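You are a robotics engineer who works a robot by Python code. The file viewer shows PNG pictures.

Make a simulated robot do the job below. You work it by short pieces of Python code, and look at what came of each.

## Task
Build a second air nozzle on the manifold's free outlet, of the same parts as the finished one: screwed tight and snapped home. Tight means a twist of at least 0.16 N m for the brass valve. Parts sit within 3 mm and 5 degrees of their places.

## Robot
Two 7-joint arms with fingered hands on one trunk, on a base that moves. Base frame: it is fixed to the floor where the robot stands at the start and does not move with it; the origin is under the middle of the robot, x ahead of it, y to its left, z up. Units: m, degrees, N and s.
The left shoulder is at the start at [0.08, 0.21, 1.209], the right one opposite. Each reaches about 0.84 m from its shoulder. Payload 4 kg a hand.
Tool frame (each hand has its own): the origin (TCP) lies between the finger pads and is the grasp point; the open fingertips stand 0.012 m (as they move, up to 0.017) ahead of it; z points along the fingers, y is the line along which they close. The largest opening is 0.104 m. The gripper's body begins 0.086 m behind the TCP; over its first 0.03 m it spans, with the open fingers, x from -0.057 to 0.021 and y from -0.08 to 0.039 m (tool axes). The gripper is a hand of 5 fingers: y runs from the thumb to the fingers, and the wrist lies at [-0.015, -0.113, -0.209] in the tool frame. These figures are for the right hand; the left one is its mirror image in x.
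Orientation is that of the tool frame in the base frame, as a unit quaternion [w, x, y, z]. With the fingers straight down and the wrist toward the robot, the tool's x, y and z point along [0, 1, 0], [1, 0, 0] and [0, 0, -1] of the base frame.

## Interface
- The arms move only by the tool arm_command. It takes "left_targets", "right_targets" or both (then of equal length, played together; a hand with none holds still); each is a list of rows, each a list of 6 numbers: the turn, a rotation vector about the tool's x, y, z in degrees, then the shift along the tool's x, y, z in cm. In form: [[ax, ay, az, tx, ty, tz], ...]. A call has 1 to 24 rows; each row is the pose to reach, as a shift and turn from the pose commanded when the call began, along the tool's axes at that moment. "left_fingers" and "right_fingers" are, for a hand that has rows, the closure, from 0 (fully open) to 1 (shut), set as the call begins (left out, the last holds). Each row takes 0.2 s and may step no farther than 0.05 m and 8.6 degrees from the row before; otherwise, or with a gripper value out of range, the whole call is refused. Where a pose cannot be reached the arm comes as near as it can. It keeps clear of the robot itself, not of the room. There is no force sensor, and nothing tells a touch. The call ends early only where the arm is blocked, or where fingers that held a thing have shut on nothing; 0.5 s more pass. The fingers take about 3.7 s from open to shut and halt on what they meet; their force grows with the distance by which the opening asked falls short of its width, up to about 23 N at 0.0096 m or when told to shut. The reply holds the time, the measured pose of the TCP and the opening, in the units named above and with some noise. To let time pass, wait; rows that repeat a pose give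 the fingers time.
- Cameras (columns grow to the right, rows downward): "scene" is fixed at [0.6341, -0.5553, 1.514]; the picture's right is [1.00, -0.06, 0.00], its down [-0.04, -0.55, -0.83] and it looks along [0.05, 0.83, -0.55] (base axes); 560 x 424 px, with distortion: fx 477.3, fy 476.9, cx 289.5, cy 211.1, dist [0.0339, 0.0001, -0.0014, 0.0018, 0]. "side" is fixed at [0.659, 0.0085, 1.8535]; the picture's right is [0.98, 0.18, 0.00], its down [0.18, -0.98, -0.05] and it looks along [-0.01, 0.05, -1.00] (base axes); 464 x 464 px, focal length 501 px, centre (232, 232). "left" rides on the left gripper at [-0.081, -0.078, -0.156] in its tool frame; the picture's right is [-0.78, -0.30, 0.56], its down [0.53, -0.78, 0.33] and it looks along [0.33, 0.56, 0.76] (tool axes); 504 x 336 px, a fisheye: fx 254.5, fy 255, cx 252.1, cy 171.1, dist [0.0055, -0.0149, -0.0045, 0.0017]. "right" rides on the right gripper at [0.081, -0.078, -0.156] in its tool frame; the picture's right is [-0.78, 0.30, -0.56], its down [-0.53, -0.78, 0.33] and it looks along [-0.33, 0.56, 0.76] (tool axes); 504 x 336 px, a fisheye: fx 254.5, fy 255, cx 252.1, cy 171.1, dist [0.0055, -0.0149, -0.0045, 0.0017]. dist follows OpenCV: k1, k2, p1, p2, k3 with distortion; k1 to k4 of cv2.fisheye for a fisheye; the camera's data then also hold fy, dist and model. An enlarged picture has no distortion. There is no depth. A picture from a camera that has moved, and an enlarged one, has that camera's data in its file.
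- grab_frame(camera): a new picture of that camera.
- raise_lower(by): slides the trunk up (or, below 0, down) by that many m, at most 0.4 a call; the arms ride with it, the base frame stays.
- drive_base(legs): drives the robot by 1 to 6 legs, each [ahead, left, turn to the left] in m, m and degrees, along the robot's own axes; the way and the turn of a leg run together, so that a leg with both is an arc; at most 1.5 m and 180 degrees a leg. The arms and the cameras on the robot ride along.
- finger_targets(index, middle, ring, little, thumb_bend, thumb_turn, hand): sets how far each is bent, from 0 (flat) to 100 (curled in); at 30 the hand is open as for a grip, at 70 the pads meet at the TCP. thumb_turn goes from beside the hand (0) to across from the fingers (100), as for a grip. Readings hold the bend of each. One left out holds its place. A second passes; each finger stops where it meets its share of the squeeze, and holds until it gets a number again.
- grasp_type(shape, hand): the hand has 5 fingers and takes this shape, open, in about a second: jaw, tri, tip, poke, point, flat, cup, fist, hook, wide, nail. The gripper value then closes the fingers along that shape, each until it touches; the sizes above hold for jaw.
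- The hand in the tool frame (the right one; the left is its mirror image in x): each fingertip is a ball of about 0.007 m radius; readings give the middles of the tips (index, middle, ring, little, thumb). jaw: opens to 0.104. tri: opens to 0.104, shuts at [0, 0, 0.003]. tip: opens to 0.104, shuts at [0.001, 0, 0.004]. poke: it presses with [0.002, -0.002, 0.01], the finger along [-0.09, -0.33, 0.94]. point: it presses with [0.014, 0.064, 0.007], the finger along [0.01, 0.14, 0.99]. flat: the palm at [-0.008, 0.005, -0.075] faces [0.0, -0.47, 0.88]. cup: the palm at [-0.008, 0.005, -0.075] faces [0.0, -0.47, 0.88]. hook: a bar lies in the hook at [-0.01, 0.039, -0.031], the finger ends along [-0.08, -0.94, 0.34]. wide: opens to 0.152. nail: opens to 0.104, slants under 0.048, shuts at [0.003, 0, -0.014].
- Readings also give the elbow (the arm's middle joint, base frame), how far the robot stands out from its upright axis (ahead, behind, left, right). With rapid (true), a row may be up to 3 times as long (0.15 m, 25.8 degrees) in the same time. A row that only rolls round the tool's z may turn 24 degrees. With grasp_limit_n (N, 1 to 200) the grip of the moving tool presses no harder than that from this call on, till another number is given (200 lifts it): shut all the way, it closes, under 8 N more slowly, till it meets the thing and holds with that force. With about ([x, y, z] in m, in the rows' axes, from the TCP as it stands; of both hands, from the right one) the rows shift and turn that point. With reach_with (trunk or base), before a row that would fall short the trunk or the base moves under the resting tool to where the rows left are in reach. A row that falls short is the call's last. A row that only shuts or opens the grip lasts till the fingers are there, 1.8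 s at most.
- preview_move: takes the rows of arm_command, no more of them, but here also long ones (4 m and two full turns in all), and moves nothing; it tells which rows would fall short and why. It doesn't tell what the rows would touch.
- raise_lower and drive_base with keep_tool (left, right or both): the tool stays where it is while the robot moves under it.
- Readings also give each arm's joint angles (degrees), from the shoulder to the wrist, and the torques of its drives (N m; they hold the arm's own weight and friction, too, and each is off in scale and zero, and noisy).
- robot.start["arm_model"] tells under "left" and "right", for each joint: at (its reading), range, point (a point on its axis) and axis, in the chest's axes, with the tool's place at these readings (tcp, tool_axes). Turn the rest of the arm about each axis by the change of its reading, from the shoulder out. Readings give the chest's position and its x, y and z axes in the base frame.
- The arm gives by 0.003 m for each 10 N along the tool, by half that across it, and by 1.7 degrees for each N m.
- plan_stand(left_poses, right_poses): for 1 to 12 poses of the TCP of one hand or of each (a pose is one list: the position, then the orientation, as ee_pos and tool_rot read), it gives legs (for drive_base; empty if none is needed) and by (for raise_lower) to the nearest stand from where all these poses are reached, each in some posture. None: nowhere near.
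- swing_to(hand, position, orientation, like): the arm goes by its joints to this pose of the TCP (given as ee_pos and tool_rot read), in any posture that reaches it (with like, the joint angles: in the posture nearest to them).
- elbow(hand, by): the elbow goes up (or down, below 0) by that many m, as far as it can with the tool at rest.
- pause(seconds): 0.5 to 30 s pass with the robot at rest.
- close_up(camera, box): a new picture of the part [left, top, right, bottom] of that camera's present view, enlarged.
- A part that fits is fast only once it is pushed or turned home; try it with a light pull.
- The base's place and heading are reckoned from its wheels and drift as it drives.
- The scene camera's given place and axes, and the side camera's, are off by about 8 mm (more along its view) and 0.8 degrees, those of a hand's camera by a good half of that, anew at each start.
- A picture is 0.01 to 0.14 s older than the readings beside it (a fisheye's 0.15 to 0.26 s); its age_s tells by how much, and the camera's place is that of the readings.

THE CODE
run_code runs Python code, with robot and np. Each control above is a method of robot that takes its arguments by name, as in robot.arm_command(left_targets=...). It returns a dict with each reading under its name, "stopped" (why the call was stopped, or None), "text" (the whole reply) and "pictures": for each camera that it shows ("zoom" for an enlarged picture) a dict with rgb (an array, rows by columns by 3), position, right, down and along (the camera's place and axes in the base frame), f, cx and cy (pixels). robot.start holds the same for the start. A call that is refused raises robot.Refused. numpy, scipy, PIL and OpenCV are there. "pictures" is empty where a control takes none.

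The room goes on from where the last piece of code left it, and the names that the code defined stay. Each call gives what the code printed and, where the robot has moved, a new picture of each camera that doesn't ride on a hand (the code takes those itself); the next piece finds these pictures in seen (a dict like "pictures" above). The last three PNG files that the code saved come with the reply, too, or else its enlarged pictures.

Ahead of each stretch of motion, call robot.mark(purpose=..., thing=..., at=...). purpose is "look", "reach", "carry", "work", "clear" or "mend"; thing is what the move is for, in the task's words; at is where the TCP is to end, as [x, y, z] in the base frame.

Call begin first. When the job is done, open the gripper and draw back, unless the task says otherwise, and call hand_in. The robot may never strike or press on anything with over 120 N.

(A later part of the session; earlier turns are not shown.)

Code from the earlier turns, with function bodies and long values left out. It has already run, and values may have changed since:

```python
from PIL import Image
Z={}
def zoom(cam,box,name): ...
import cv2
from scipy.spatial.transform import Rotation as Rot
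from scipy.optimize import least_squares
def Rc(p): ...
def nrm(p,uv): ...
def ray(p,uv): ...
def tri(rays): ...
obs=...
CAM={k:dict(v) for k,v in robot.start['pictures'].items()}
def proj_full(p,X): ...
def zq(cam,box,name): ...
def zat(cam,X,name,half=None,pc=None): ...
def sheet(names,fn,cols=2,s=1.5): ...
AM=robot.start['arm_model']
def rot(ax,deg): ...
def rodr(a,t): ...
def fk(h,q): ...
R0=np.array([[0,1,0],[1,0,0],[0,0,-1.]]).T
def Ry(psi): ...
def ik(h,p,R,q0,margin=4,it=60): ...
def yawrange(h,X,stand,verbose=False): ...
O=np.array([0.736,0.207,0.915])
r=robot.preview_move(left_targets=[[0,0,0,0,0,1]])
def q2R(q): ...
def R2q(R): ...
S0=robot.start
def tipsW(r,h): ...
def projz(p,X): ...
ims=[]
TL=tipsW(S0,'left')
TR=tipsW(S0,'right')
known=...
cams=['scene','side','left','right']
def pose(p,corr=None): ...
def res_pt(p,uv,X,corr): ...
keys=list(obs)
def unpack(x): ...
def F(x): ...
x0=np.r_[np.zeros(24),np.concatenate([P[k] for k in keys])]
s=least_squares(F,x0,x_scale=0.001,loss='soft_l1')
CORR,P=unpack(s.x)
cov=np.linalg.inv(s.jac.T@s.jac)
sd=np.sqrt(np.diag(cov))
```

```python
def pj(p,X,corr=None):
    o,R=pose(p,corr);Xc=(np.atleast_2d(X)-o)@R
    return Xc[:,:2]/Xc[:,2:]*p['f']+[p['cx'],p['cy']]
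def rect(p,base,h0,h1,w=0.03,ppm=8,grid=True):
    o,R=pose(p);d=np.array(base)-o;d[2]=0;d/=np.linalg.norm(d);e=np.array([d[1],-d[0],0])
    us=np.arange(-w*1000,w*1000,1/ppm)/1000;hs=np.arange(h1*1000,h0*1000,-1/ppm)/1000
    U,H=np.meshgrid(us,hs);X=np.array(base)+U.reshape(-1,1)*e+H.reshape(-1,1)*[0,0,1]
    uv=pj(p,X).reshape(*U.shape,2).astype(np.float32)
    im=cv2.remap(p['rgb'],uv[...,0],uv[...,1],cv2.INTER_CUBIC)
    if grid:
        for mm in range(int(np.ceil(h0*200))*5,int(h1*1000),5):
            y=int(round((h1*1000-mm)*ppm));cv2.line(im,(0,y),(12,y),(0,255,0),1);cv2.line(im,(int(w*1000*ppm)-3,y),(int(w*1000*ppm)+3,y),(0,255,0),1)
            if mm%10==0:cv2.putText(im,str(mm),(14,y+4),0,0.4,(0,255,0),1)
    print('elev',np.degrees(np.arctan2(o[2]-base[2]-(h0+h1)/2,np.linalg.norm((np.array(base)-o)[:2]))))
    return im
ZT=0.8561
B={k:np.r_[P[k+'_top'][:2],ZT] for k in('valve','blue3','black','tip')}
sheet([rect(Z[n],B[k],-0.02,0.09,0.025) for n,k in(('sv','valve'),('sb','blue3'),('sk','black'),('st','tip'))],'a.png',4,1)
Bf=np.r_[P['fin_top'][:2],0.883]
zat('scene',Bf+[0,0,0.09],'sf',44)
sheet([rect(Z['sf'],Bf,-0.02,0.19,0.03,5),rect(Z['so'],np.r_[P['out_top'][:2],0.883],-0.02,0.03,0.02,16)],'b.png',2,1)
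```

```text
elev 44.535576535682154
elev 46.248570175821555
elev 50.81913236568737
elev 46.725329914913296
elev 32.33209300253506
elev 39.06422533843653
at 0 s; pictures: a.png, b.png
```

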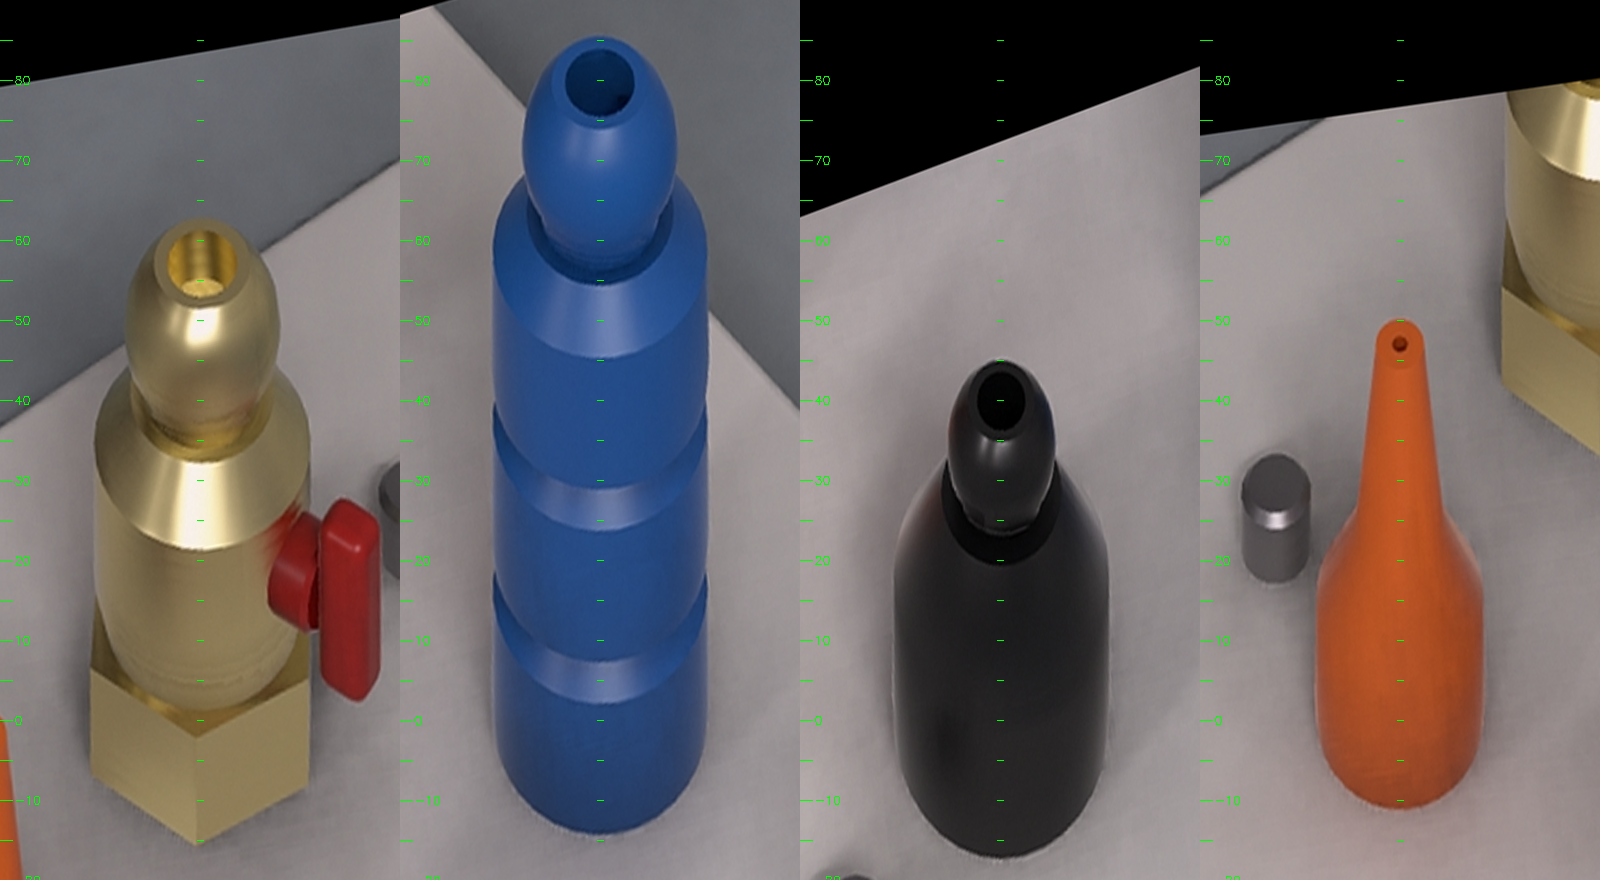

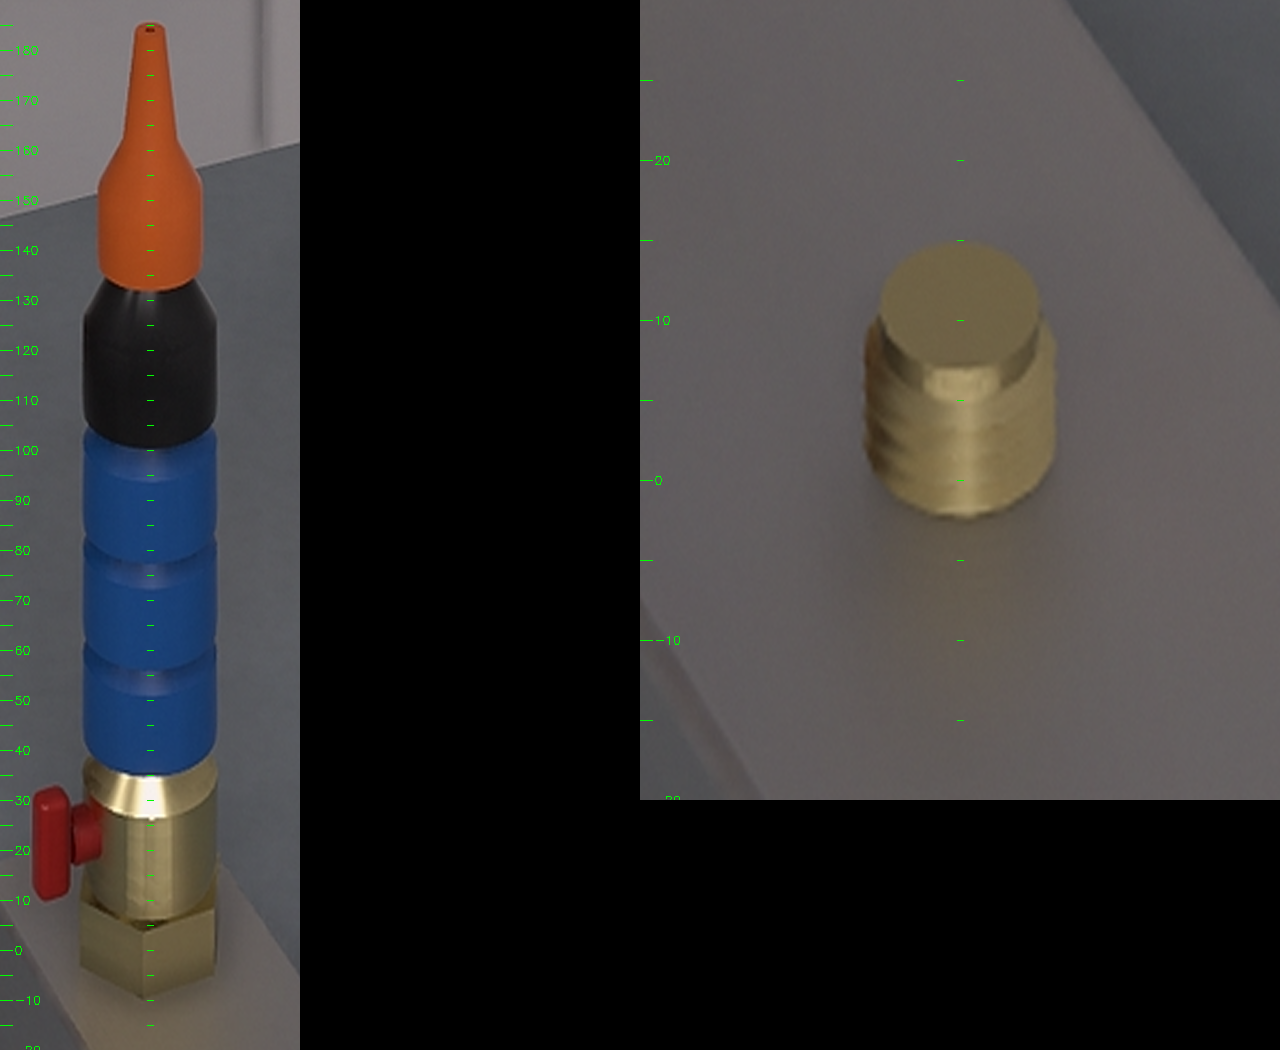

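```python
def rows_from(p0,Rr,poses):
    return [list(map(float,np.r_[np.degrees(Rot.from_matrix(Rr.T@R).as_rotvec()),Rr.T@(np.array(p)-p0)*100])) for p,R in poses]
pR=np.array(S0['right_ee_pos']);RR=q2R(S0['right_tool_rot'])
O=np.r_[P['out_top'][:2],0.913]
def test(stand):
    bx,by,hd,dz=stand;Rb=rot([0,0,1],hd)
    L=lambda X:Rb.T@(np.array(X)-[bx,by,dz])
    poses=[(L(B['valve']+[0,0,0.1]),Ry(40-hd)),(L(B['valve']+[0,0,0.027]),Ry(40-hd)),(L(O+[0,0,0.03]),Ry(30-hd))]
    ps=list(range(20,221,10))
    poses+=[(L(O),Ry(a-hd)) for a in ps]
    r=robot.preview_move(right_targets=rows_from(pR,RR,poses))
    print(stand,yawrange('right',O,(bx,by,hd,1.21+dz)),r['text'].split('right fingertips')[0][:330])
for st in [(0.26,0.06,20,0),(0.26,0.06,20,0.1),(0.26,0.12,20,0),(0.26,0.12,20,0.1),(0.26,0.12,20,0.2),(0.28,0.14,25,0.1),(0.28,0.14,25,0.2),(0.30,0.12,35,0.1),(0.30,0.12,35,0.2)]:
    test(st)
```

```text
(0.26, 0.06, 20, 0) [-130, 220] right hand would fall short: row 23, 24 (row 23: joint 3, 7 at its end (1 is at the shoulder); short by 0.001 m and 37.0 degrees; another posture of the arm reaches the last pose; with reach_with the robot looks for a place from which the rows are in reach)

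(0.26, 0.06, 20, 0.1) [-100, 180] right hand would fall short: row 23, 24 (row 23: joint 7 at its end (1 is at the shoulder); short by 0.001 m and 20.0 degrees; another posture of the arm reaches the last pose; with reach_with the robot looks for a place from which the rows are in reach)

(0.26, 0.12, 20, 0) [-150, 230] right hand would fall short: row 22, 23 (row 22: joint 3, 7 at its end (1 is at the shoulder); short by 0.002 m and 8.0 degrees; another posture of the arm reaches the last pose; with reach_with the robot looks for a place from which the rows are in reach)

(0.26, 0.12, 20, 0.1) [-140, 220] every row is in reach

(0.26, 0.12, 20, 0.2) [-100, 170] right hand would fall short: row 23 (row 23: joint 4 at its end (1 is at the shoulder); short by 0.002 m and 6.0 degrees; the last pose is in reach with the trunk moved by -0.15 m; with reach_with the robot looks for a place from which the rows are in reach)

(0.28, 0.14, 25, 0.1) [-155, 235] every row is in reach

(0.28, 0.14, 25, 0.2) [-145, 65] every row is in reach

(0.3, 0.12, 35, 0.1) [-155, 95] right hand would fall short: row 24 (row 24: joint 1 at its end (1 is at the shoulder); short by 0.0 m and 72.0 degrees; another posture of the arm reaches the last pose; with reach_with the robot looks for a place from which the rows are in reach)

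(0.3, 0.12, 35, 0.2) [-155, 105] right hand would fall short: row 22, 23, 24 (row 22: joint 6, 7 at its end (1 is at the shoulder); short by 0.001 m and 5.0 degrees; another posture of the arm reaches the last pose; with reach_with the robot looks for a place from which the rows are in reach)
at 0 s; pictures: scene, side
```

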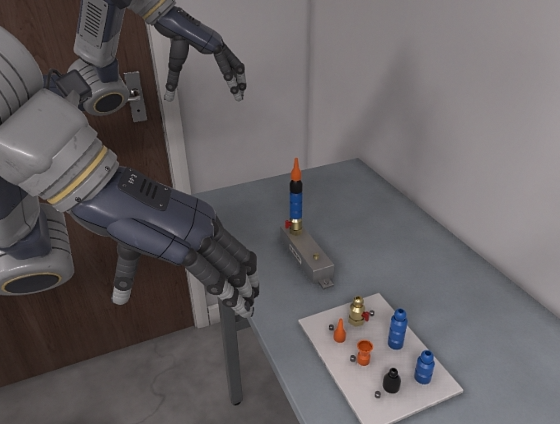

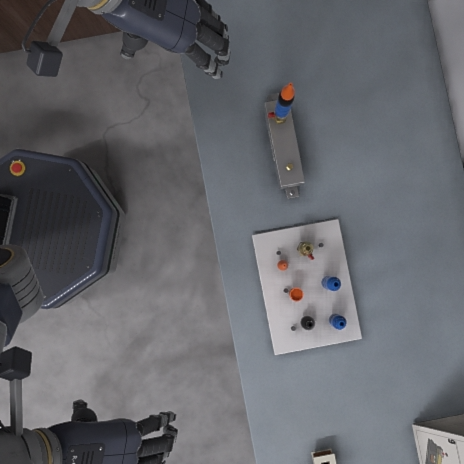

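```python
# outline models (mm): ('cyl',h0,r0,h1,r1) side silhouettes; ('arc',h,r,a0,a1) angle 0 faces camera; ('ball',h,r,a0,a1) angle 0 = up
MOD={
'valve':[('cyl',22,13.4,34,13.4),('arc',34.3,13.4,-110,110),('ball',48.5,9.6,-120,120),('arc',56.6,4.3,0,360)],
'blue3':[('arc',0,13.4,-85,85),('cyl',1,13.4,58,13.4),('arc',16.3,13.4,-70,70),('arc',37.5,13.4,-70,70),('arc',58.8,13.4,-110,110),('ball',70.9,9.6,-90,90),('arc',79.0,4.3,0,360)],
'blue2':[('arc',0,13.4,-85,85),('cyl',1,13.4,37,13.4),('arc',16.3,13.4,-70,70),('arc',37.5,13.4,-110,110),('ball',49.7,9.6,-90,90),('arc',57.8,4.3,0,360)],
'black':[('arc',0,13.4,-85,85),('cyl',1,13.4,18,13.4),('ball',34.2,6.7,-90,90),('arc',39.8,3.0,0,360)],
'tip':[('arc',0,10.45,-85,85),('cyl',1,10.45,14,10.45),('cyl',28,5.0,45,3.1),('arc',46.4,1.0,0,360)],
'stud':[('arc',8.4,4.95,0,360),('cyl',1,6,5.5,6)],
'peg':[('arc',7.5,3.4,0,360)],
}
def outline(mod,b,a,o,step=1.2):
    a=a/np.linalg.norm(a);pts=[];tan=[]
    v=o-b;vp=v-a*(v@a);D=np.linalg.norm(vp);e1=vp/D;e2=np.cross(a,e1)
    for m in mod:
        if m[0]=='arc':
            _,h,r,a0,a1=m;t=np.radians(np.linspace(a0,a1,max(10,int(np.radians(a1-a0)*r/step))))[:,None]
            pts.append(b+a*h/1e3+r/1e3*(np.cos(t)*e1+np.sin(t)*e2));tan.append(-np.sin(t)*e1+np.cos(t)*e2)
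        elif m[0]=='cyl':
            h0,r0,h1,r1=m[1:5];s=np.linspace(0,1,max(4,int((h1-h0)/step/1.3)))[:,None];k=(r0-r1)/(h1-h0)
            c=np.clip((r0/1e3-k*(v@a-h0/1e3))/D,-1,1)
            for sg in (m[5] if len(m)>5 else (-1,1)):
                n=c*e1+sg*np.sqrt(1-c*c)*e2
                A=b+a*h0/1e3+n*r0/1e3;Bq=b+a*h1/1e3+n*r1/1e3
                pts.append(A+s*(Bq-A));tan.append(np.repeat([(Bq-A)/np.linalg.norm(Bq-A)],len(s),0))
        elif m[0]=='ball':
            _,h,r,a0,a1=m;c=b+a*h/1e3;w=o-c;d=np.linalg.norm(w);w=w/d;u=a-w*(a@w);u/=np.linalg.norm(u);u2=np.cross(w,u);rr=r/1e3
            t=np.radians(np.linspace(a0,a1,max(6,int(np.radians(a1-a0)*r/step))))[:,None]
            pts.append(c+w*rr*rr/d+rr*np.sqrt(1-(rr/d)**2)*(np.cos(t)*u+np.sin(t)*u2));tan.append(-np.sin(t)*u+np.cos(t)*u2)
    return np.vstack(pts),np.vstack(tan)
def edges(p,mod,b,a,rng_mm,thr=2.0):
    o,R=pose(p);X,T=outline(mod,b,a,o);uv=pj(p,X);t=pj(p,X+1e-4*T)-uv;t/=np.linalg.norm(t,axis=1)[:,None];n=np.c_[-t[:,1],t[:,0]]
    ppm=p['f']/((X.mean(0)-o)@R[:,2])/1e3
    if 'sm' not in p:p['sm']=cv2.GaussianBlur(np.sqrt(p['rgb'].astype(np.float32)*128),(0,0),1.0)
    N=max(3,rng_mm*ppm);s=np.arange(-N,N+.01,0.25)
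    G=(uv[:,None,:]+s[None,:,None]*n[:,None,:]).astype(np.float32)
    f=lambda G:cv2.remap(p['sm'],G[...,0],G[...,1],cv2.INTER_CUBIC,borderMode=cv2.BORDER_REPLICATE)
    nn=n[:,None,:].astype(np.float32)
    g=np.linalg.norm(f(G+nn*.75)-f(G-nn*.75),axis=2)
    k=(g*np.exp(-0.5*(s/N)**2)).argmax(1);gm=g[np.arange(len(k)),k]
    H,W=p['rgb'].shape[:2]
    ok=(gm>thr)&(k>0)&(k<len(s)-1)&(uv[:,0]>2)&(uv[:,0]<W-3)&(uv[:,1]>2)&(uv[:,1]<H-3)
    return dict(p=p,mod=mod,uv=uv+s[k][:,None]*n,n=n,ok=ok,ppm=ppm)
def eres(E,b,a,corr=None):
    p=E['p'];X,_=outline(E['mod'],b,a,pose(p,corr)[0])
    return (((pj(p,X,corr)-E['uv'])*E['n']).sum(1)/E['ppm'])[E['ok']]
UP=np.array([0,0,1.])
def show(p,items,half=None,size=420):
    o,R=pose(p);U=[pj(p,outline(m,b,a,o)[0]) for m,b,a in items];A=np.vstack(U);c=(A.min(0)+A.max(0))/2;h=half or (A.max(0)-A.min(0)).max()*0.7
    s=size/2/h;M=np.array([[s,0,size/2-s*c[0]],[0,s,size/2-s*c[1]]])
    im=cv2.warpAffine(p['rgb'],M,(size,size),flags=cv2.INTER_CUBIC)
    for u,col in zip(U,[(0,255,0),(255,0,255),(0,255,255),(255,255,0)]*3):
        for q in u*s+M[:,2]:cv2.circle(im,(int(round(q[0]*4)),int(round(q[1]*4))),3,col,-1,cv2.LINE_AA,2)
    return im
B['blue2']=np.r_[P['blue2_top'][:2],ZT]
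for k in B:B[k][2]=ZT+0.0005
B['stud']=np.r_[P['out_top'][:2],0.885]
MOD['fin']=[('arc',34.3,13.4,-70,70),('arc',43.0,13.4,-70,70),('cyl',44,13.4,124,13.4),('arc',107.4,13.4,-70,70),('arc',137,10.45,-70,70),('cyl',138,10.45,150,10.45),('cyl',165,5,182,3.1),('arc',183.2,1.0,0,360)]
B['fin']=np.r_[P['fin_top'][:2],0.8842]
V0={}
for k in B:
    hc={'valve':.03,'blue3':.04,'blue2':.03,'black':.02,'tip':.023,'stud':.004,'fin':.1}[k]
    for c in cams:
        if c=='right' and k in('fin','stud'):continue
        V0[k,c]=zat(c,B[k]+[0,0,hc],'v0'+k+c,(44 if k=='fin' else 28 if c in('left','right') else None))[0]
def modfor(k,c):
    m=MOD[k]
    if c=='side': m=[x for x in m if x[0]!='cyl' and not(x[0]=='arc' and 10<x[1]<40 and k.startswith('blue') and x[3]==-70)]
    if c=='side' and k=='fin': m=m[-1:]
    return m
bk=list(B)
def unp(x): return {c:x[6*i:6*i+6] for i,c in enumerate(cams)},{k:np.r_[x[26+2*i:28+2*i],x[25 if k in('stud','fin') else 24]] for i,k in enumerate(bk)}
x=np.r_[np.concatenate([CORR[c] for c in cams]),ZT+.0005,0.8846,np.concatenate([B[k][:2] for k in bk])]
for rg in(1.2,0.7):
    EE={kc:edges(p,modfor(*kc),B[kc[0]],UP,rg) for kc,p in V0.items()}
    def F(x):
        corr,Q=unp(x);r=[]
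        for c in cams:
            s=1 if c in('scene','side') else 0.55
            r.append(corr[c]/(s*np.array([.005,.005,.008,.009,.009,.009])))
        for n,uv,X in known: r.append(res_pt(Z[n],uv,X,corr)/0.0012)
        for (k,c),E in EE.items():
            e=eres(E,Q[k],UP,corr);r.append(e/np.sqrt(1+(e/0.3)**2)**.5/0.7)
        return np.concatenate(r)
    x=least_squares(F,x,x_scale=0.001,max_nfev=10).x;CORR,B=unp(x)
for c in cams:print(c,CORR[c][:3]*1000,np.degrees(CORR[c][3:]))
for k in B:print(k,B[k],[(c,round(float(np.median(np.abs(eres(EE[k,c],B[k],UP)))),2)) for c in cams if (k,c) in EE])
sheet([show(p,[(modfor(*kc),B[kc[0]],UP)],size=300) for kc,p in V0.items() if kc[0]!='blue2'],'a.png',4,1)
o,R=pose(Z['si_tray']);d=R@nrm(Z['si_tray'],(241,128));Hh=o+d*(ZT+.035-o[2])/d[2]-B['valve'];print(Hh,np.degrees(np.arctan2(Hh[1],Hh[0])))
```

```text
scene [1.4963 1.869  4.5656] [-0.0358 -0.2024  0.1353]
side [-1.1638 -3.7631  2.0082] [ 0.1244 -0.014   0.1448]
left [-3.4898 -2.1171 -7.8121] [-0.0161 -0.277  -0.1447]
right [-1.7786  0.5511  3.3413] [-0.0197 -0.2522 -0.4241]
valve [0.7935 0.0587 0.8548] [('scene', 0.11), ('side', 0.17), ('left', 0.13), ('right', 0.12)]
blue3 [0.8516 0.0013 0.8548] [('scene', 0.09), ('side', 0.06), ('left', 0.13), ('right', 0.12)]
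black [ 0.8237 -0.0828  0.8548] [('scene', 0.06), ('side', 0.35), ('left', 0.14), ('right', 0.14)]
tip [0.7568 0.0196 0.8548] [('scene', 0.12), ('side', 0.33), ('left', 0.1), ('right', 0.09)]
blue2 [ 0.8783 -0.0692  0.8548] [('scene', 0.13), ('side', 0.1), ('left', 0.15), ('right', 0.12)]
stud [0.7359 0.2102 0.8828] [('scene', 0.26), ('side', 0.14), ('left', 0.37)]
fin [0.7004 0.304  0.8828] [('scene', 0.11), ('side', 0.18), ('left', 0.07)]
[ 0.0139 -0.0162  0.0363] -49.31719673056899
at 0 s; pictures: a.png
```

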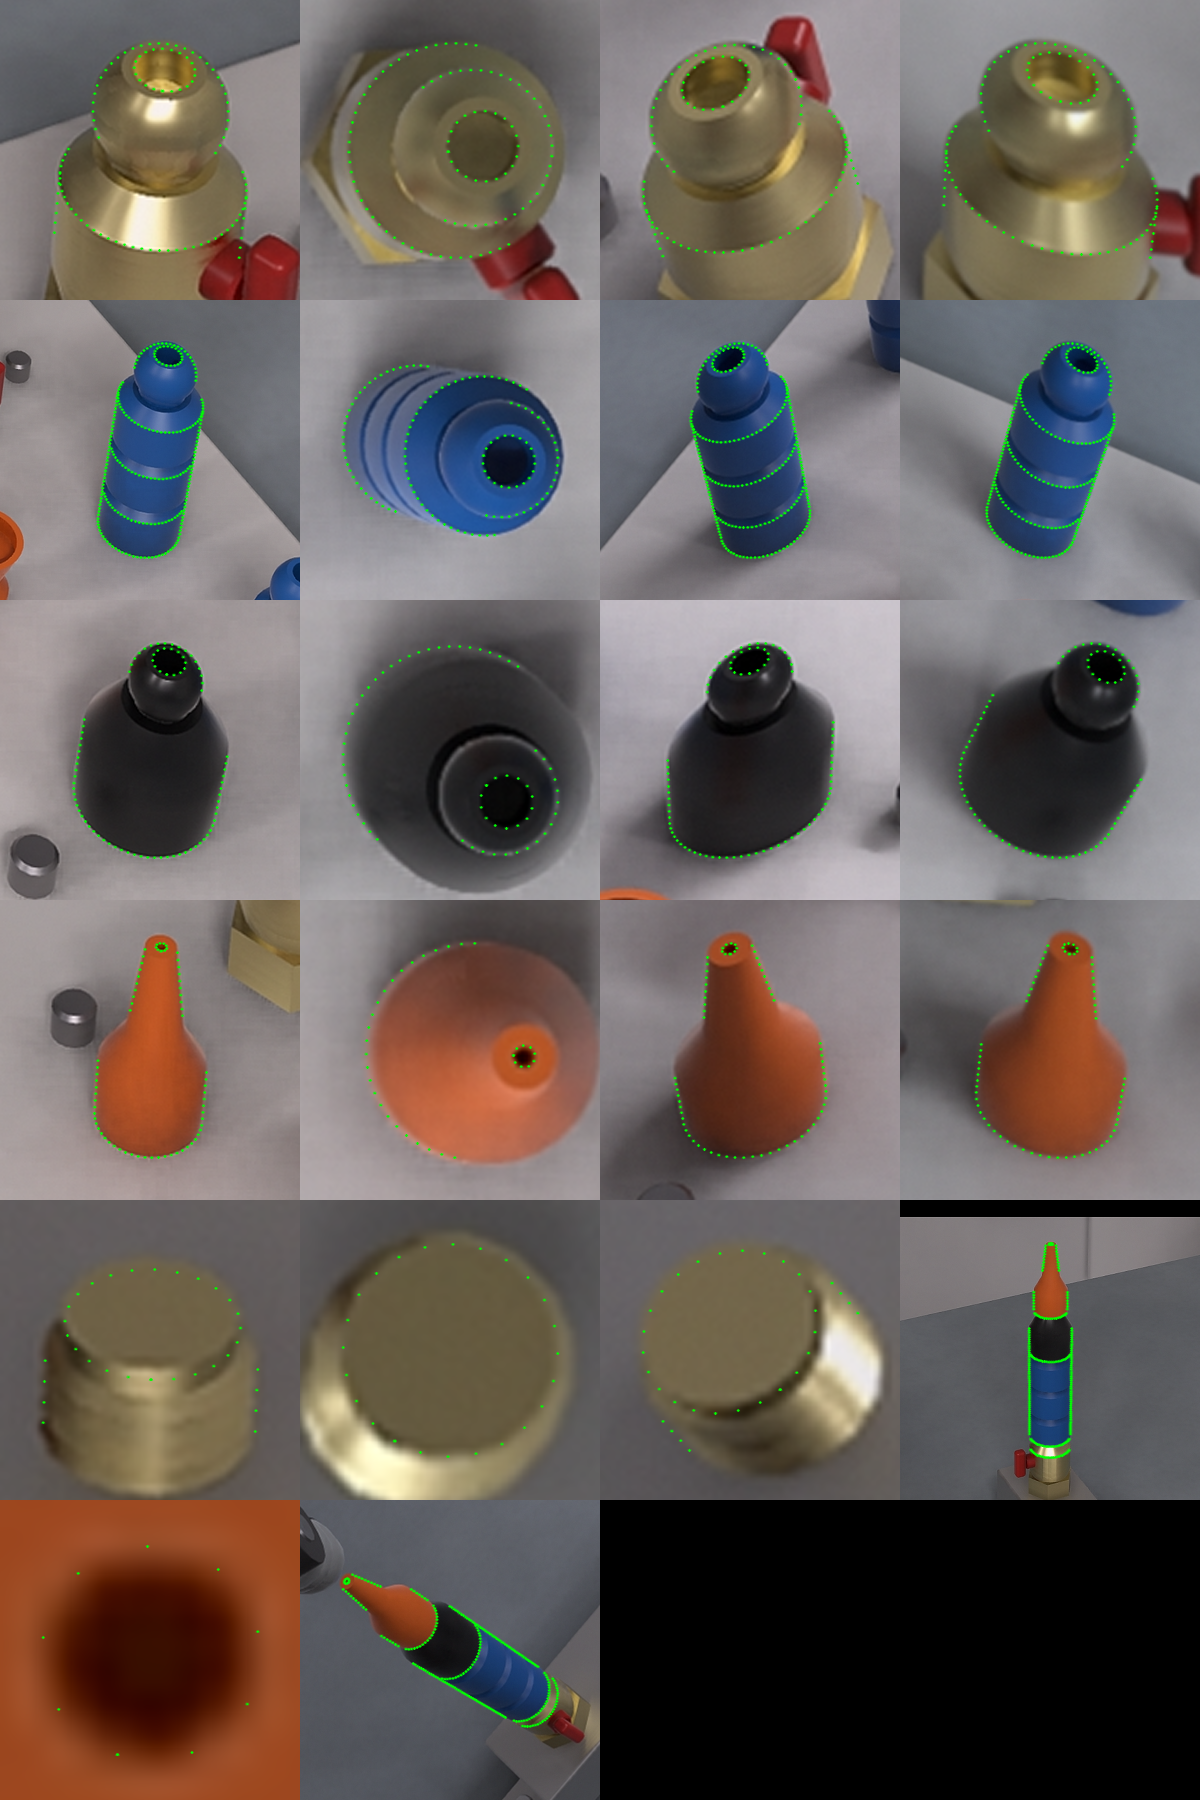

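```python
MOD['stud']=[('arc',9.4,5.0,0,360),('cyl',1,6,6,6)]
def fitpart(views,b,a=UP,tilt=False,rngs=(2.5,1.2,0.6),fixz=False):
    b=np.array(b,float);a=np.array(a,float);a=a/a[2]
    for rg in rngs:
        Es=[edges(p,m,b,a,rg) for p,m in views];b0=b.copy();a0=a.copy()
        def G(x):
            bb=b0+x[:3]/1e3;aa=a0+np.r_[x[3:5]/50,0]
            return np.concatenate([eres(E,bb,aa) for E in Es]+[x[3:5]*0.02,x[:3]*0.02])
        mask=np.array([1,1,0 if fixz else 1,tilt,tilt],float)
        x=least_squares(lambda x:G(x*mask),np.zeros(5),loss='cauchy',f_scale=rg/4,diff_step=None).x*mask
        b=b0+x[:3]/1e3;a=a0+np.r_[x[3:5]/50,0]
    return b,a/np.linalg.norm(a),[round(float(np.median(np.abs(eres(E,b,a)))),2) for E in Es]
print(fitpart([(V0['stud',c],modfor('stud',c)) for c in('scene','side','left')],B['stud'],rngs=(1,.5)))
B['stud']=fitpart([(V0['stud',c],modfor('stud',c)) for c in('scene','side','left')],B['stud'],rngs=(1,.5))[0]
robot.mark(purpose='reach',thing='brass valve',at=[0.7935,0.0587,0.885])
r=robot.raise_lower(by=0.1);print(r['stopped'])
r=robot.drive_base(legs=[[0.278,0.073,20]]);print(r['text']);LAST=r
```

```text
(array([0.7357, 0.2099, 0.8828]), array([0., 0., 1.]), [0.04, 0.08, 0.14])
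None
t: 4.7
left_ee_pos: [0.6775, 0.5466, 1.3195]
left_tool_rot: [0.0, 0.57, 0.821, -0.002]
left_opening: 0.1037
left_shape: jaw
left_bend: [30.0, 30.0, 30.0, 30.0, 30.0, 97.0]
left_fingertips: [[-0.0062, 0.0574, 0.0031], [0.0107, 0.0596, 0.0043], [0.0279, 0.06, 0.0009], [0.0436, 0.0567, -0.0188], [-0.0007, -0.0593, 0.0014]]
left_joint angles: [38.3, 89.4, -36.7, 86.6, 56.9, -112.5, 27.5]
left_joint torques: [0.54, 15.66, 3.27, 0.23, -0.1, 0.73, 0.33]
left_elbow: [0.4077, 0.6085, 1.2891]
right_ee_pos: [0.8539, 0.1231, 1.2912]
right_tool_rot: [0.0, 0.571, 0.821, -0.002]
right_opening: 0.104
right_shape: jaw
right_bend: [30.0, 30.0, 30.0, 30.0, 30.0, 97.0]
right_fingertips: [[0.0055, 0.0576, 0.0025], [-0.0109, 0.0597, 0.004], [-0.0279, 0.0587, -0.0008], [-0.0427, 0.0575, -0.018], [0.0002, -0.0589, 0.0012]]
right_joint angles: [-24.0, 82.7, 34.1, 87.4, -42.3, -115.5, -30.1]
right_joint torques: [-0.47, 13.17, -2.88, 1.02, 0.38, 0.7, 0.0]
right_elbow: [0.6126, 0.169, 1.2568]
trunk travel left (down, up): [-0.684, 0.156]
robot x, y, heading: [0.257, 0.1222, 20.7]
stands out: [0.632, 0.27, 0.483, 0.294]
chest position: [0.265, 0.1249, 1.309]
chest axes: [[0.9368, 0.3498, -0.004], [-0.3498, 0.9368, -0.0012], [0.0034, 0.0025, 1.0]]
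at 5 s; pictures: scene, side
```

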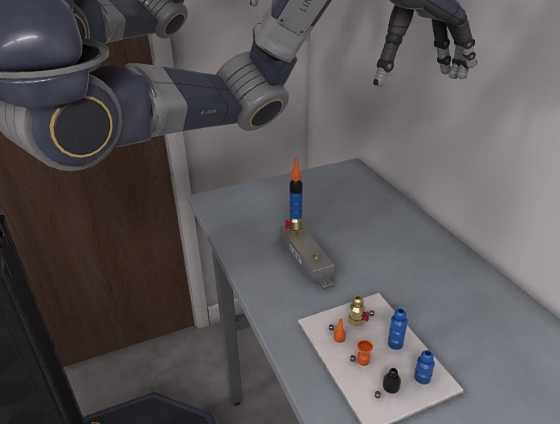

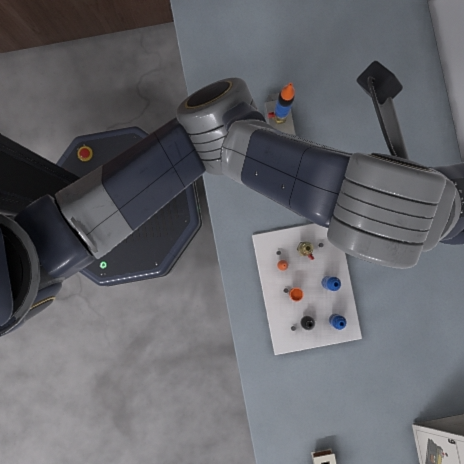

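```python
def gf(c):
    p=robot.grab_frame(camera=c)['pictures'][c];p['cam']=c;CAM[c]=p;return p
gf('left');gf('right')
S1=LAST;T=tipsW(S1,'right')
p,_=zat('scene',T[[0,4]].mean(0),'s1h',50)
im=cv2.resize(p['rgb'],None,fx=2,fy=2,interpolation=cv2.INTER_CUBIC)
o,R=pose(p)
for X in T:
    uv=pj(p,X)[0]*2+.5;cv2.circle(im,tuple(int(round(a)) for a in uv),int(2*p['f']*.007/((X-o)@R[:,2])),(0,255,0),1);print(uv)
Image.fromarray(im).save('b.png')
sheet([CAM['left']['rgb'],CAM['right']['rgb']],'a.png',2,1.5)
```

```text
[833.896  355.4821]
[902.5948 388.4303]
[968.4564 389.4191]
[1042.3576  312.6815]
[292.5722 443.4434]
at 5 s; pictures: b.png, a.png
```

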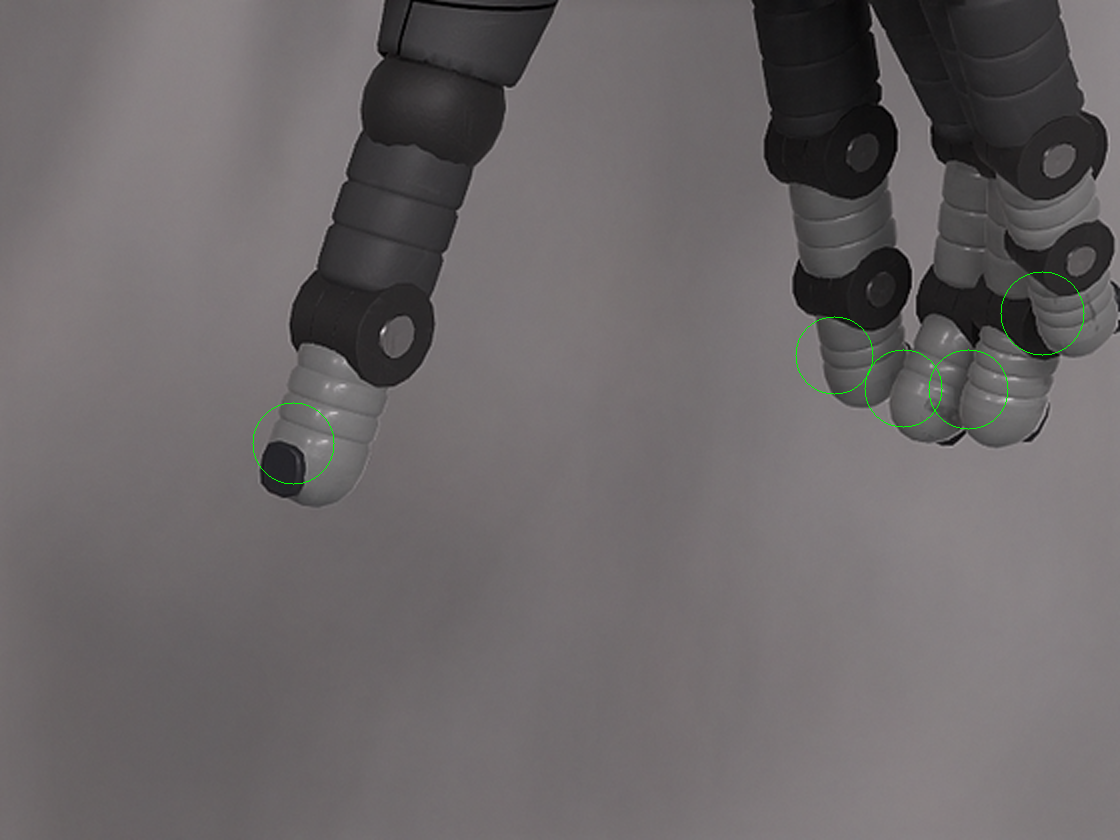

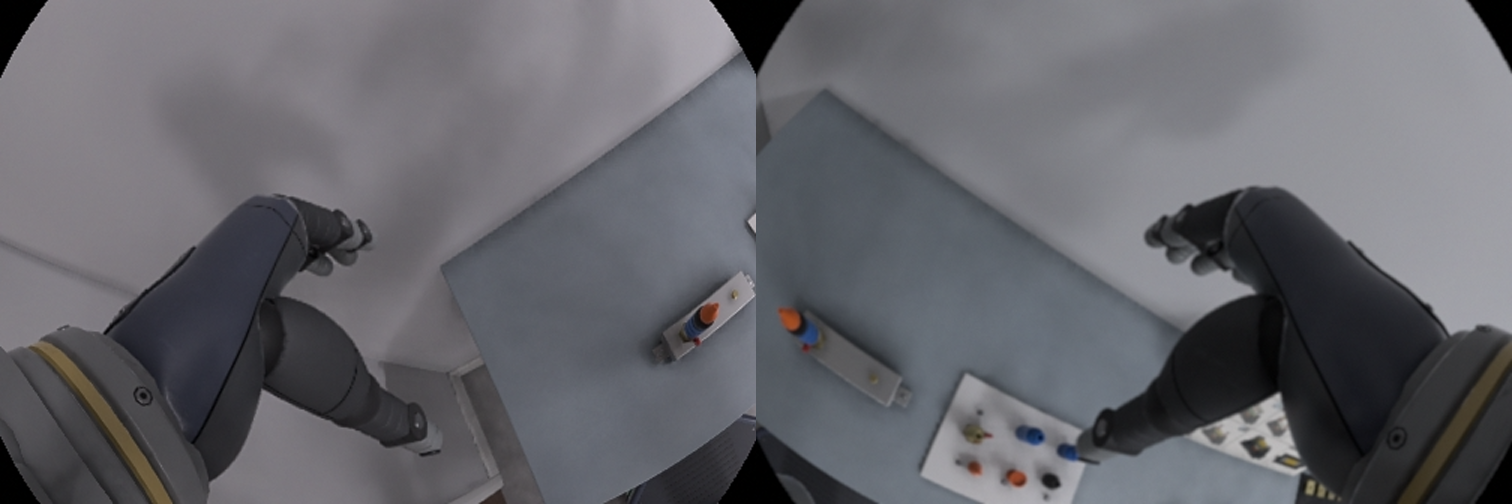

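```python
BASEXY=np.array([0.75,0.15,0])
CORR['odo']=np.array([0.004,-0.006,0.0])
def odoR(c): return rodr(UP,c[2])
def r2w(X,corr=None):
    c=(corr or CORR)['odo'];return (np.array(X)-BASEXY)@odoR(c).T+BASEXY+[c[0],c[1],0]
def w2r(X,corr=None):
    c=(corr or CORR)['odo'];return (np.array(X)-BASEXY-[c[0],c[1],0])@odoR(c)+BASEXY
def rv(v):
    t=np.linalg.norm(v);return np.eye(3) if t<1e-14 else rodr(v/t,t)
def pose(p,corr=None):
    corr=corr or CORR;c=corr[p['cam']]
    if 'R' not in p:p['R']=Rc(p)
    R=p['R'];o=np.array(p['position'])+R@c[:3];R=R@rv(c[3:])
    if p.get('ep'):o=r2w(o,corr);R=odoR(corr['odo'])@R
    s=corr.get(p.get('shot'))
    if s is not None:
        piv=o+R[:,2]*0.19;D=rv(s[3:]);o=piv+D@(o-piv)+s[:3];R=D@R
    return o,R
def coarse(p,mod,b,a=UP,rng_mm=10):
    o,R=pose(p);X,T=outline(mod,b,a,o);uv=pj(p,X);t=pj(p,X+1e-4*T)-uv;t/=np.linalg.norm(t,axis=1)[:,None];n=np.c_[-t[:,1],t[:,0]]
    zc=(X.mean(0)-o)@R[:,2];ppm=p['f']/zc/1e3
    sm=cv2.GaussianBlur(np.sqrt(p['rgb'].astype(np.float32)*128),(0,0),max(1,ppm*0.4));gx=cv2.Sobel(sm,-1,1,0);gy=cv2.Sobel(sm,-1,0,1)
    d=np.arange(-rng_mm,rng_mm+.01,0.4)*ppm;D=np.stack(np.meshgrid(d,d),-1).reshape(-1,2)
    G=(uv[None]+D[:,None]).astype(np.float32)
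    f=lambda I:cv2.remap(I,G[...,0],G[...,1],cv2.INTER_LINEAR)
    sc=np.sqrt(np.linalg.norm(f(gx)*n[None,:,:1]+f(gy)*n[None,:,1:],axis=2)).mean(1)
    k=sc.argmax();return R[:,:2]@D[k]/ppm/1e3
HC={'valve':.035,'blue3':.04,'blue2':.03,'black':.02,'tip':.023,'stud':.004,'fin':.11}
SHOTS={};EALL=[]
for (k,c),p in V0.items(): EALL.append((k,edges(p,modfor(k,c),B[k],UP,0.7)))
def modauto(k,p,b=None):
    b=B[k] if b is None else b
    v=pose(p)[0]-b;el=np.degrees(np.arcsin(v[2]/np.linalg.norm(v)))
    return modfor(k,'side' if el>73 else 'x')
def shoot(cam,name,ks,rng=10):
    pc=gf(cam);pc['ep']=1;CORR[name]=np.zeros(6);out=[];ims=[]
    for k in ks:
        X=B[k]+[0,0,HC[k]];o,R=pose(pc);d=np.linalg.norm(X-o)
        Xn=pc['position']+pc['R']@(R.T@(X-o))
        p,_=zat(cam,Xn,name+k,int(max(28,255*(HC[k]+.025)/d)));p['ep']=1;p['shot']=name
        m=modauto(k,p);dl=coarse(p,m,B[k],UP,rng)
        b,_,e=fitpart([(p,m)],B[k]+dl,rngs=(1.2,),fixz=True)
        E=edges(p,m,b,UP,0.7);out.append((k,E));ims.append(show(p,[(m,b,UP)],size=300));print(name,k,((b-B[k])*1e3).round(1),e)
    SHOTS[name]=out
    return ims
ims=shoot('right','r1',['valve','blue3','black','tip','stud','fin'],14)+shoot('left','l1',['stud','fin'],16)
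sheet(ims,'a.png',4,1)
```

```text
r1 valve [-1.4 -2.7 -0.8] [0.13]
r1 blue3 [-1.2 -2.5 -0.7] [0.12]
r1 black [-1.1 -3.1 -0.4] [0.18]
r1 tip [-1.2 -3.3 -0.7] [0.25]
r1 stud [-1.8 -2.4 -1. ] [0.12]
r1 fin [-1.8 -1.4 -1.2] [0.08]
l1 stud [ 2.1 -2.2 -0.3] [0.12]
l1 fin [ 1.7 -2.5 -0.7] [0.07]
at 5 s; pictures: a.png
```

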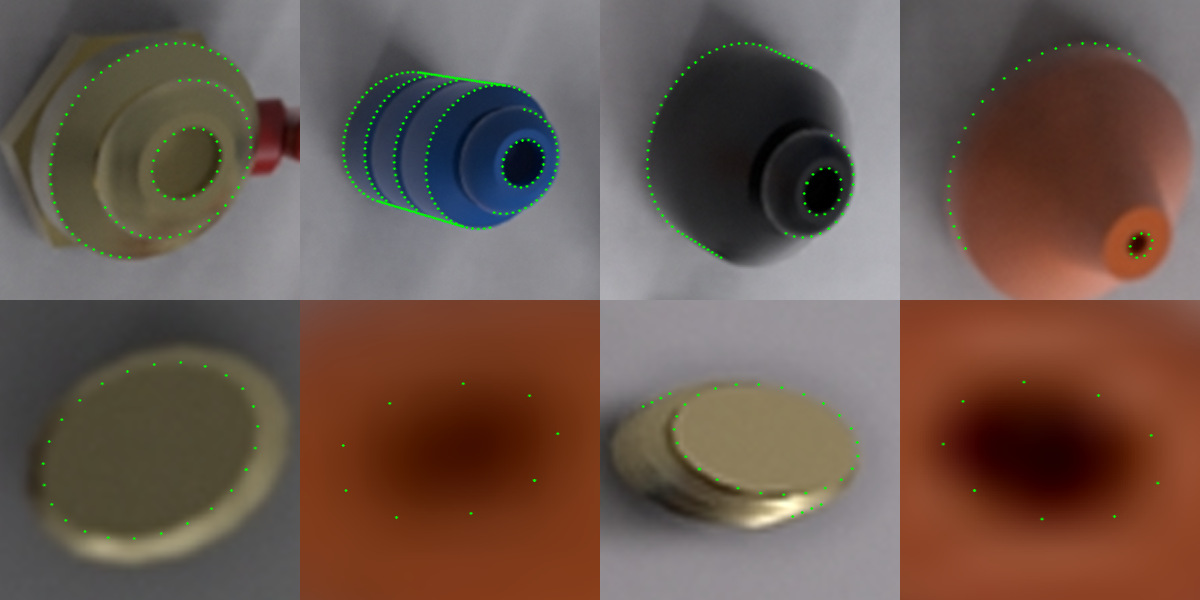

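```python
for (k,c),p in V0.items():
    if c in('left','right'):p['shot']=c[0]+'0'
CORR['l0']=np.zeros(6);CORR['r0']=np.zeros(6);SHOTS['l0']=[];SHOTS['r0']=[]
T=tipsW(S1,'right')
known1=[('s1h',((u-.5)/2,(v-.5)/2),T[i]) for i,(u,v) in {0:(862,370),1:(929,404),2:(997,408),4:(318,460)}.items()]
def BA():
    global CORR
    sh=list(SHOTS);bk=['valve','blue3','black','tip','blue2','stud','fin'];names=cams+sh;n=6*len(names)
    def unp(x):
        c=dict(CORR);c.update({k:x[6*i:6*i+6] for i,k in enumerate(names)});c['odo']=x[n:n+3]
        return c,{k:np.r_[x[n+5+2*i:n+7+2*i],x[n+(4 if k in('stud','fin') else 3)]] for i,k in enumerate(bk)}
    x=np.r_[np.concatenate([CORR[c] for c in names]),CORR['odo'],B['blue2'][2],B['stud'][2],np.concatenate([B[k][:2] for k in bk])]
    Es=EALL+[e for s in sh for e in SHOTS[s]]
    def F(x):
        corr,Q=unp(x);r=[]
        for c in cams:
            s=1 if c in('scene','side') else 0.55
            r.append(corr[c]/(s*np.array([.005,.005,.008,.009,.009,.009])))
        for s in sh:r.append(corr[s]/np.array([.0004]*3+[.0017]*3))
        r.append(corr['odo']/0.02)
        for nm,uv,X in known: r.append(res_pt(Z[nm],uv,X,corr)/0.001)
        for nm,uv,X in known1: r.append(res_pt(Z[nm],uv,r2w(X,corr),corr)/0.001)
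        for k,E in Es:
            e=eres(E,Q[k],UP,corr);r.append(e/(1+(e/0.3)**2)**.25/max(0.25,0.08*np.sqrt(len(e))))
        return np.concatenate(r)
    s=least_squares(F,x,x_scale=0.001,max_nfev=12);c,Q=unp(s.x);CORR=c;B.update(Q)
    for c in names:print(c,(CORR[c][:3]*1000).round(1),np.degrees(CORR[c][3:]).round(2))
    print('odo',CORR['odo'])
    for k in bk:print(k,B[k],w2r(B[k]),[round(float(np.median(np.abs(eres(E,B[k],UP)))),2) for kk,E in Es if kk==k])
    print([round(float(np.linalg.norm(res_pt(Z[n_],uv,X,CORR)))*1000,1) for n_,uv,X in known],[round(float(np.linalg.norm(res_pt(Z[n_],uv,r2w(X),CORR)))*1000,1) for n_,uv,X in known1])
import time;t=time.time();BA();print(time.time()-t)
pR=np.array(S1['right_ee_pos']);RR=q2R(S1['right_tool_rot'])
Ov=w2r(B['stud'])+[0,0,0.033]
poses=[(w2r(B['valve'])+[0,0,0.09],Ry(35)),(w2r(B['valve'])+[0,0,0.03],Ry(35)),(w2r(B['valve'])+[0,0,0.1],Ry(35)),(Ov+[0,0,0.03],Ry(200))]+[(Ov,Ry(a)) for a in (200,155,110,65,15,65,110,155,200,210)]
print(robot.preview_move(right_targets=rows_from(pR,RR,poses))['text'])
```

```text
scene [1.5 0.6 4.2] [-0.08 -0.2   0.06]
side [-0.4 -4.   1.7] [ 0.1  -0.05  0.06]
left [-3.6 -2.  -7.7] [-0.01 -0.25 -0.13]
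right [-1.4  0.7  4. ] [ 0.12 -0.22 -0.35]
r1 [ 0.3 -0.   0. ] [ 0.02 -0.06 -0.02]
l1 [-0.2  0.1 -0.1] [ 0.01  0.05 -0.06]
l0 [0.1 0.  0.3] [-0.02 -0.05  0.07]
r0 [-0.3  0.1  0.1] [-0.01  0.08  0.07]
odo [ 0.0033 -0.0043 -0.0006]
valve [0.7938 0.0588 0.8556] [0.7905 0.0631 0.8556] [0.13, 0.18, 0.11, 0.13, 0.1]
blue3 [0.8519 0.0016 0.8556] [0.8486 0.0059 0.8556] [0.1, 0.07, 0.12, 0.12, 0.2]
black [ 0.8241 -0.0827  0.8556] [ 0.8209 -0.0783  0.8556] [0.06, 0.33, 0.12, 0.14, 0.18]
tip [0.7572 0.0196 0.8556] [0.7539 0.0239 0.8556] [0.15, 0.3, 0.14, 0.11, 0.35]
blue2 [ 0.8786 -0.0689  0.8556] [ 0.8754 -0.0645  0.8556] [0.11, 0.11, 0.14, 0.14]
stud [0.7358 0.2099 0.8834] [0.7324 0.2142 0.8834] [0.02, 0.19, 0.14, 0.1, 0.11]
fin [0.7003 0.3039 0.8834] [0.6969 0.3082 0.8834] [0.12, 0.14, 0.08, 0.1, 0.09]
[0.3, 0.9, 1.1, 1.8, 0.9, 1.5, 0.5, 1.1, 1.0] [0.3, 0.5, 0.8, 0.5]
6.5162622928619385
every row is in reach
right fingertips at the last pose, as now bent (base frame): [[0.684, 0.178, 0.914], [0.674, 0.192, 0.913], [0.666, 0.207, 0.917], [0.66, 0.22, 0.936], [0.782, 0.242, 0.915]]
at 5 s; pictures: scene, side
```

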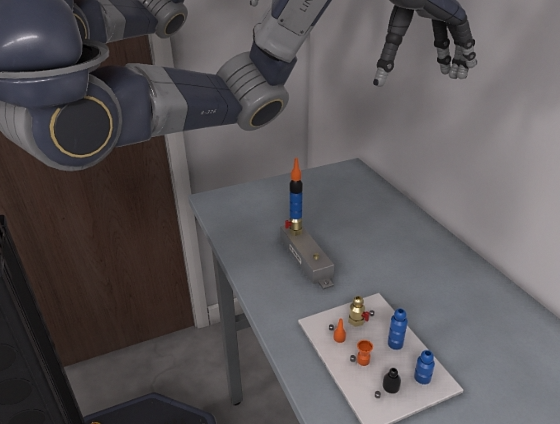

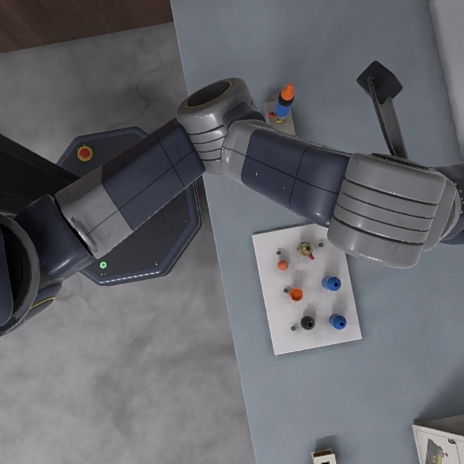

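```python
from scipy.interpolate import PchipInterpolator, BSpline
CP=np.array(LAST['right_ee_pos']);CR=q2R(LAST['right_tool_rot']);LOG=[]
def yaw(R): return np.degrees(np.arctan2(R[1,1],R[0,1]))
def rep(r):
    p=np.array(r['right_ee_pos']);R=q2R(r['right_tool_rot'])
    print('t',r['t'],'stop',r['stopped'],'pos',p,'err mm',((p-CP)*1e3).round(1),'rot err',np.degrees(Rot.from_matrix(R@CR.T).as_rotvec()).round(2),'yaw',round(yaw(R),1),'open',r['right_opening'])
    print('  q',r['right_joint angles'],'tau',r['right_joint torques'],'elbow',r['right_elbow'],'chest z',r['chest position'][2])
    print('  bend',r['right_bend'],'tips',(np.array(r['right_fingertips'])*1e3).round(1).tolist())
def send(poses,**kw):
    global CP,CR,LAST
    r=robot.arm_command(right_targets=rows_from(CP,CR,poses),**kw)
    CP,CR=np.array(poses[-1][0],float),poses[-1][1];LAST=r;LOG.append((CP,CR,{k:v for k,v in r.items() if k!='pictures'}));rep(r)
    if r['stopped'] or 'short' in r['text']:print(r['text'])
    return r
def path(pts,R1=None,v=0.035,w=7.5,n=None,rspan=(0,1),turn=None):
    """smooth B-spline through the control polygon CP,pts with eased timing"""
    C=np.vstack([CP]+[np.array(p) for p in pts]);k=min(2,len(C)-1)
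    sp=BSpline(np.r_[[0]*k,np.linspace(0,1,len(C)-k+1),[1]*k],C,k);u=np.linspace(0,1,600);X=sp(u)
    L=np.r_[0,np.cumsum(np.linalg.norm(np.diff(X,axis=0),axis=1))]+u*1e-9
    R1=CR if R1 is None else R1
    if turn is None: turn=(yaw(R1)-yaw(CR)+180)%360-180
    rest=Rot.from_matrix(R1@(rot(UP,turn)@CR).T).as_rotvec()
    for m in range(n or 1,25):
        t=np.arange(1,m+1)/m;s=0.25*t+0.75*(0.5-0.5*np.cos(np.pi*t));f=np.clip((s-rspan[0])/(rspan[1]-rspan[0]),0,1)
        ps=[(sp(np.interp(a*L[-1],L,u)),rv(rest*b)@rot(UP,turn*b)@CR) for a,b in zip(s,f)]
        Q=np.vstack([CP]+[p for p,_ in ps])
        if np.linalg.norm(np.diff(Q,axis=0),axis=1).max()<=v and np.diff(np.r_[0,f]).max()*np.hypot(turn,np.degrees(np.linalg.norm(rest)))<=w:return ps
    raise ValueError('too long')
clo=lambda o:float(1-o/0.104)
tgt=w2r(B['valve'])+[0,0,0.085]
robot.mark(purpose='reach',thing='brass valve',at=[float(a) for a in tgt])
r=robot.grasp_type(shape='tri',hand='right');rep(r)
r=send(path([tgt+[0,0,0.12],tgt],Ry(35),v=0.045),right_fingers=clo(0.046))
ims=shoot('right','r2',['valve','tip','stud'],6)
sheet(ims,'a.png',4,1);sheet([CAM['right']['rgb']],'b.png',1,2)
```

```text
t 5.5 stop None pos [0.8529 0.1212 1.2919] err mm [-1.  -1.9  0.7] rot err [0. 0. 0.] yaw 20.4 open 0.1022
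  q [-24.0, 82.7, 34.1, 87.5, -42.4, -115.5, -30.1] tau [-0.27, 12.98, -2.79, 1.07, 0.46, 0.8, 0.04] elbow [0.6126, 0.169, 1.2568] chest z 1.3091
  bend [31.0, 30.0, 92.0, 93.0, 30.0, 97.0] tips [[8.7, 58.2, 3.1], [-8.7, 59.2, 4.1], [-25.3, -7.7, -51.5], [-35.8, -9.7, -56.4], [0.2, -58.9, 1.2]]
t 9.0 stop None pos [0.7885 0.0596 0.9405] err mm [-2.  -3.5 -0.1] rot err [ 0.2  -0.11  0.08] yaw 35.1 open 0.0456
  q [-48.5, 44.2, 93.8, 104.9, -9.8, -84.3, -68.5] tau [-0.25, 7.44, -3.08, 3.83, 0.98, 0.22, -0.04] elbow [0.4662, 0.1568, 1.0926] chest z 1.3082
  bend [52.0, 52.0, 95.0, 96.0, 53.0, 100.0] tips [[9.1, 30.3, 4.5], [-9.0, 29.6, 4.9], [-25.0, -6.4, -54.6], [-36.1, -8.2, -62.4], [-0.1, -31.1, 2.8]]
r2 valve [ 0.5 -3.1  0.2] [0.18]
r2 tip [ 0.3 -3.5  0. ] [0.09]
r2 stud [ 0.2 -2.1 -0.3] [0.13]
at 9 s; pictures: scene, side, a.png, b.png
```

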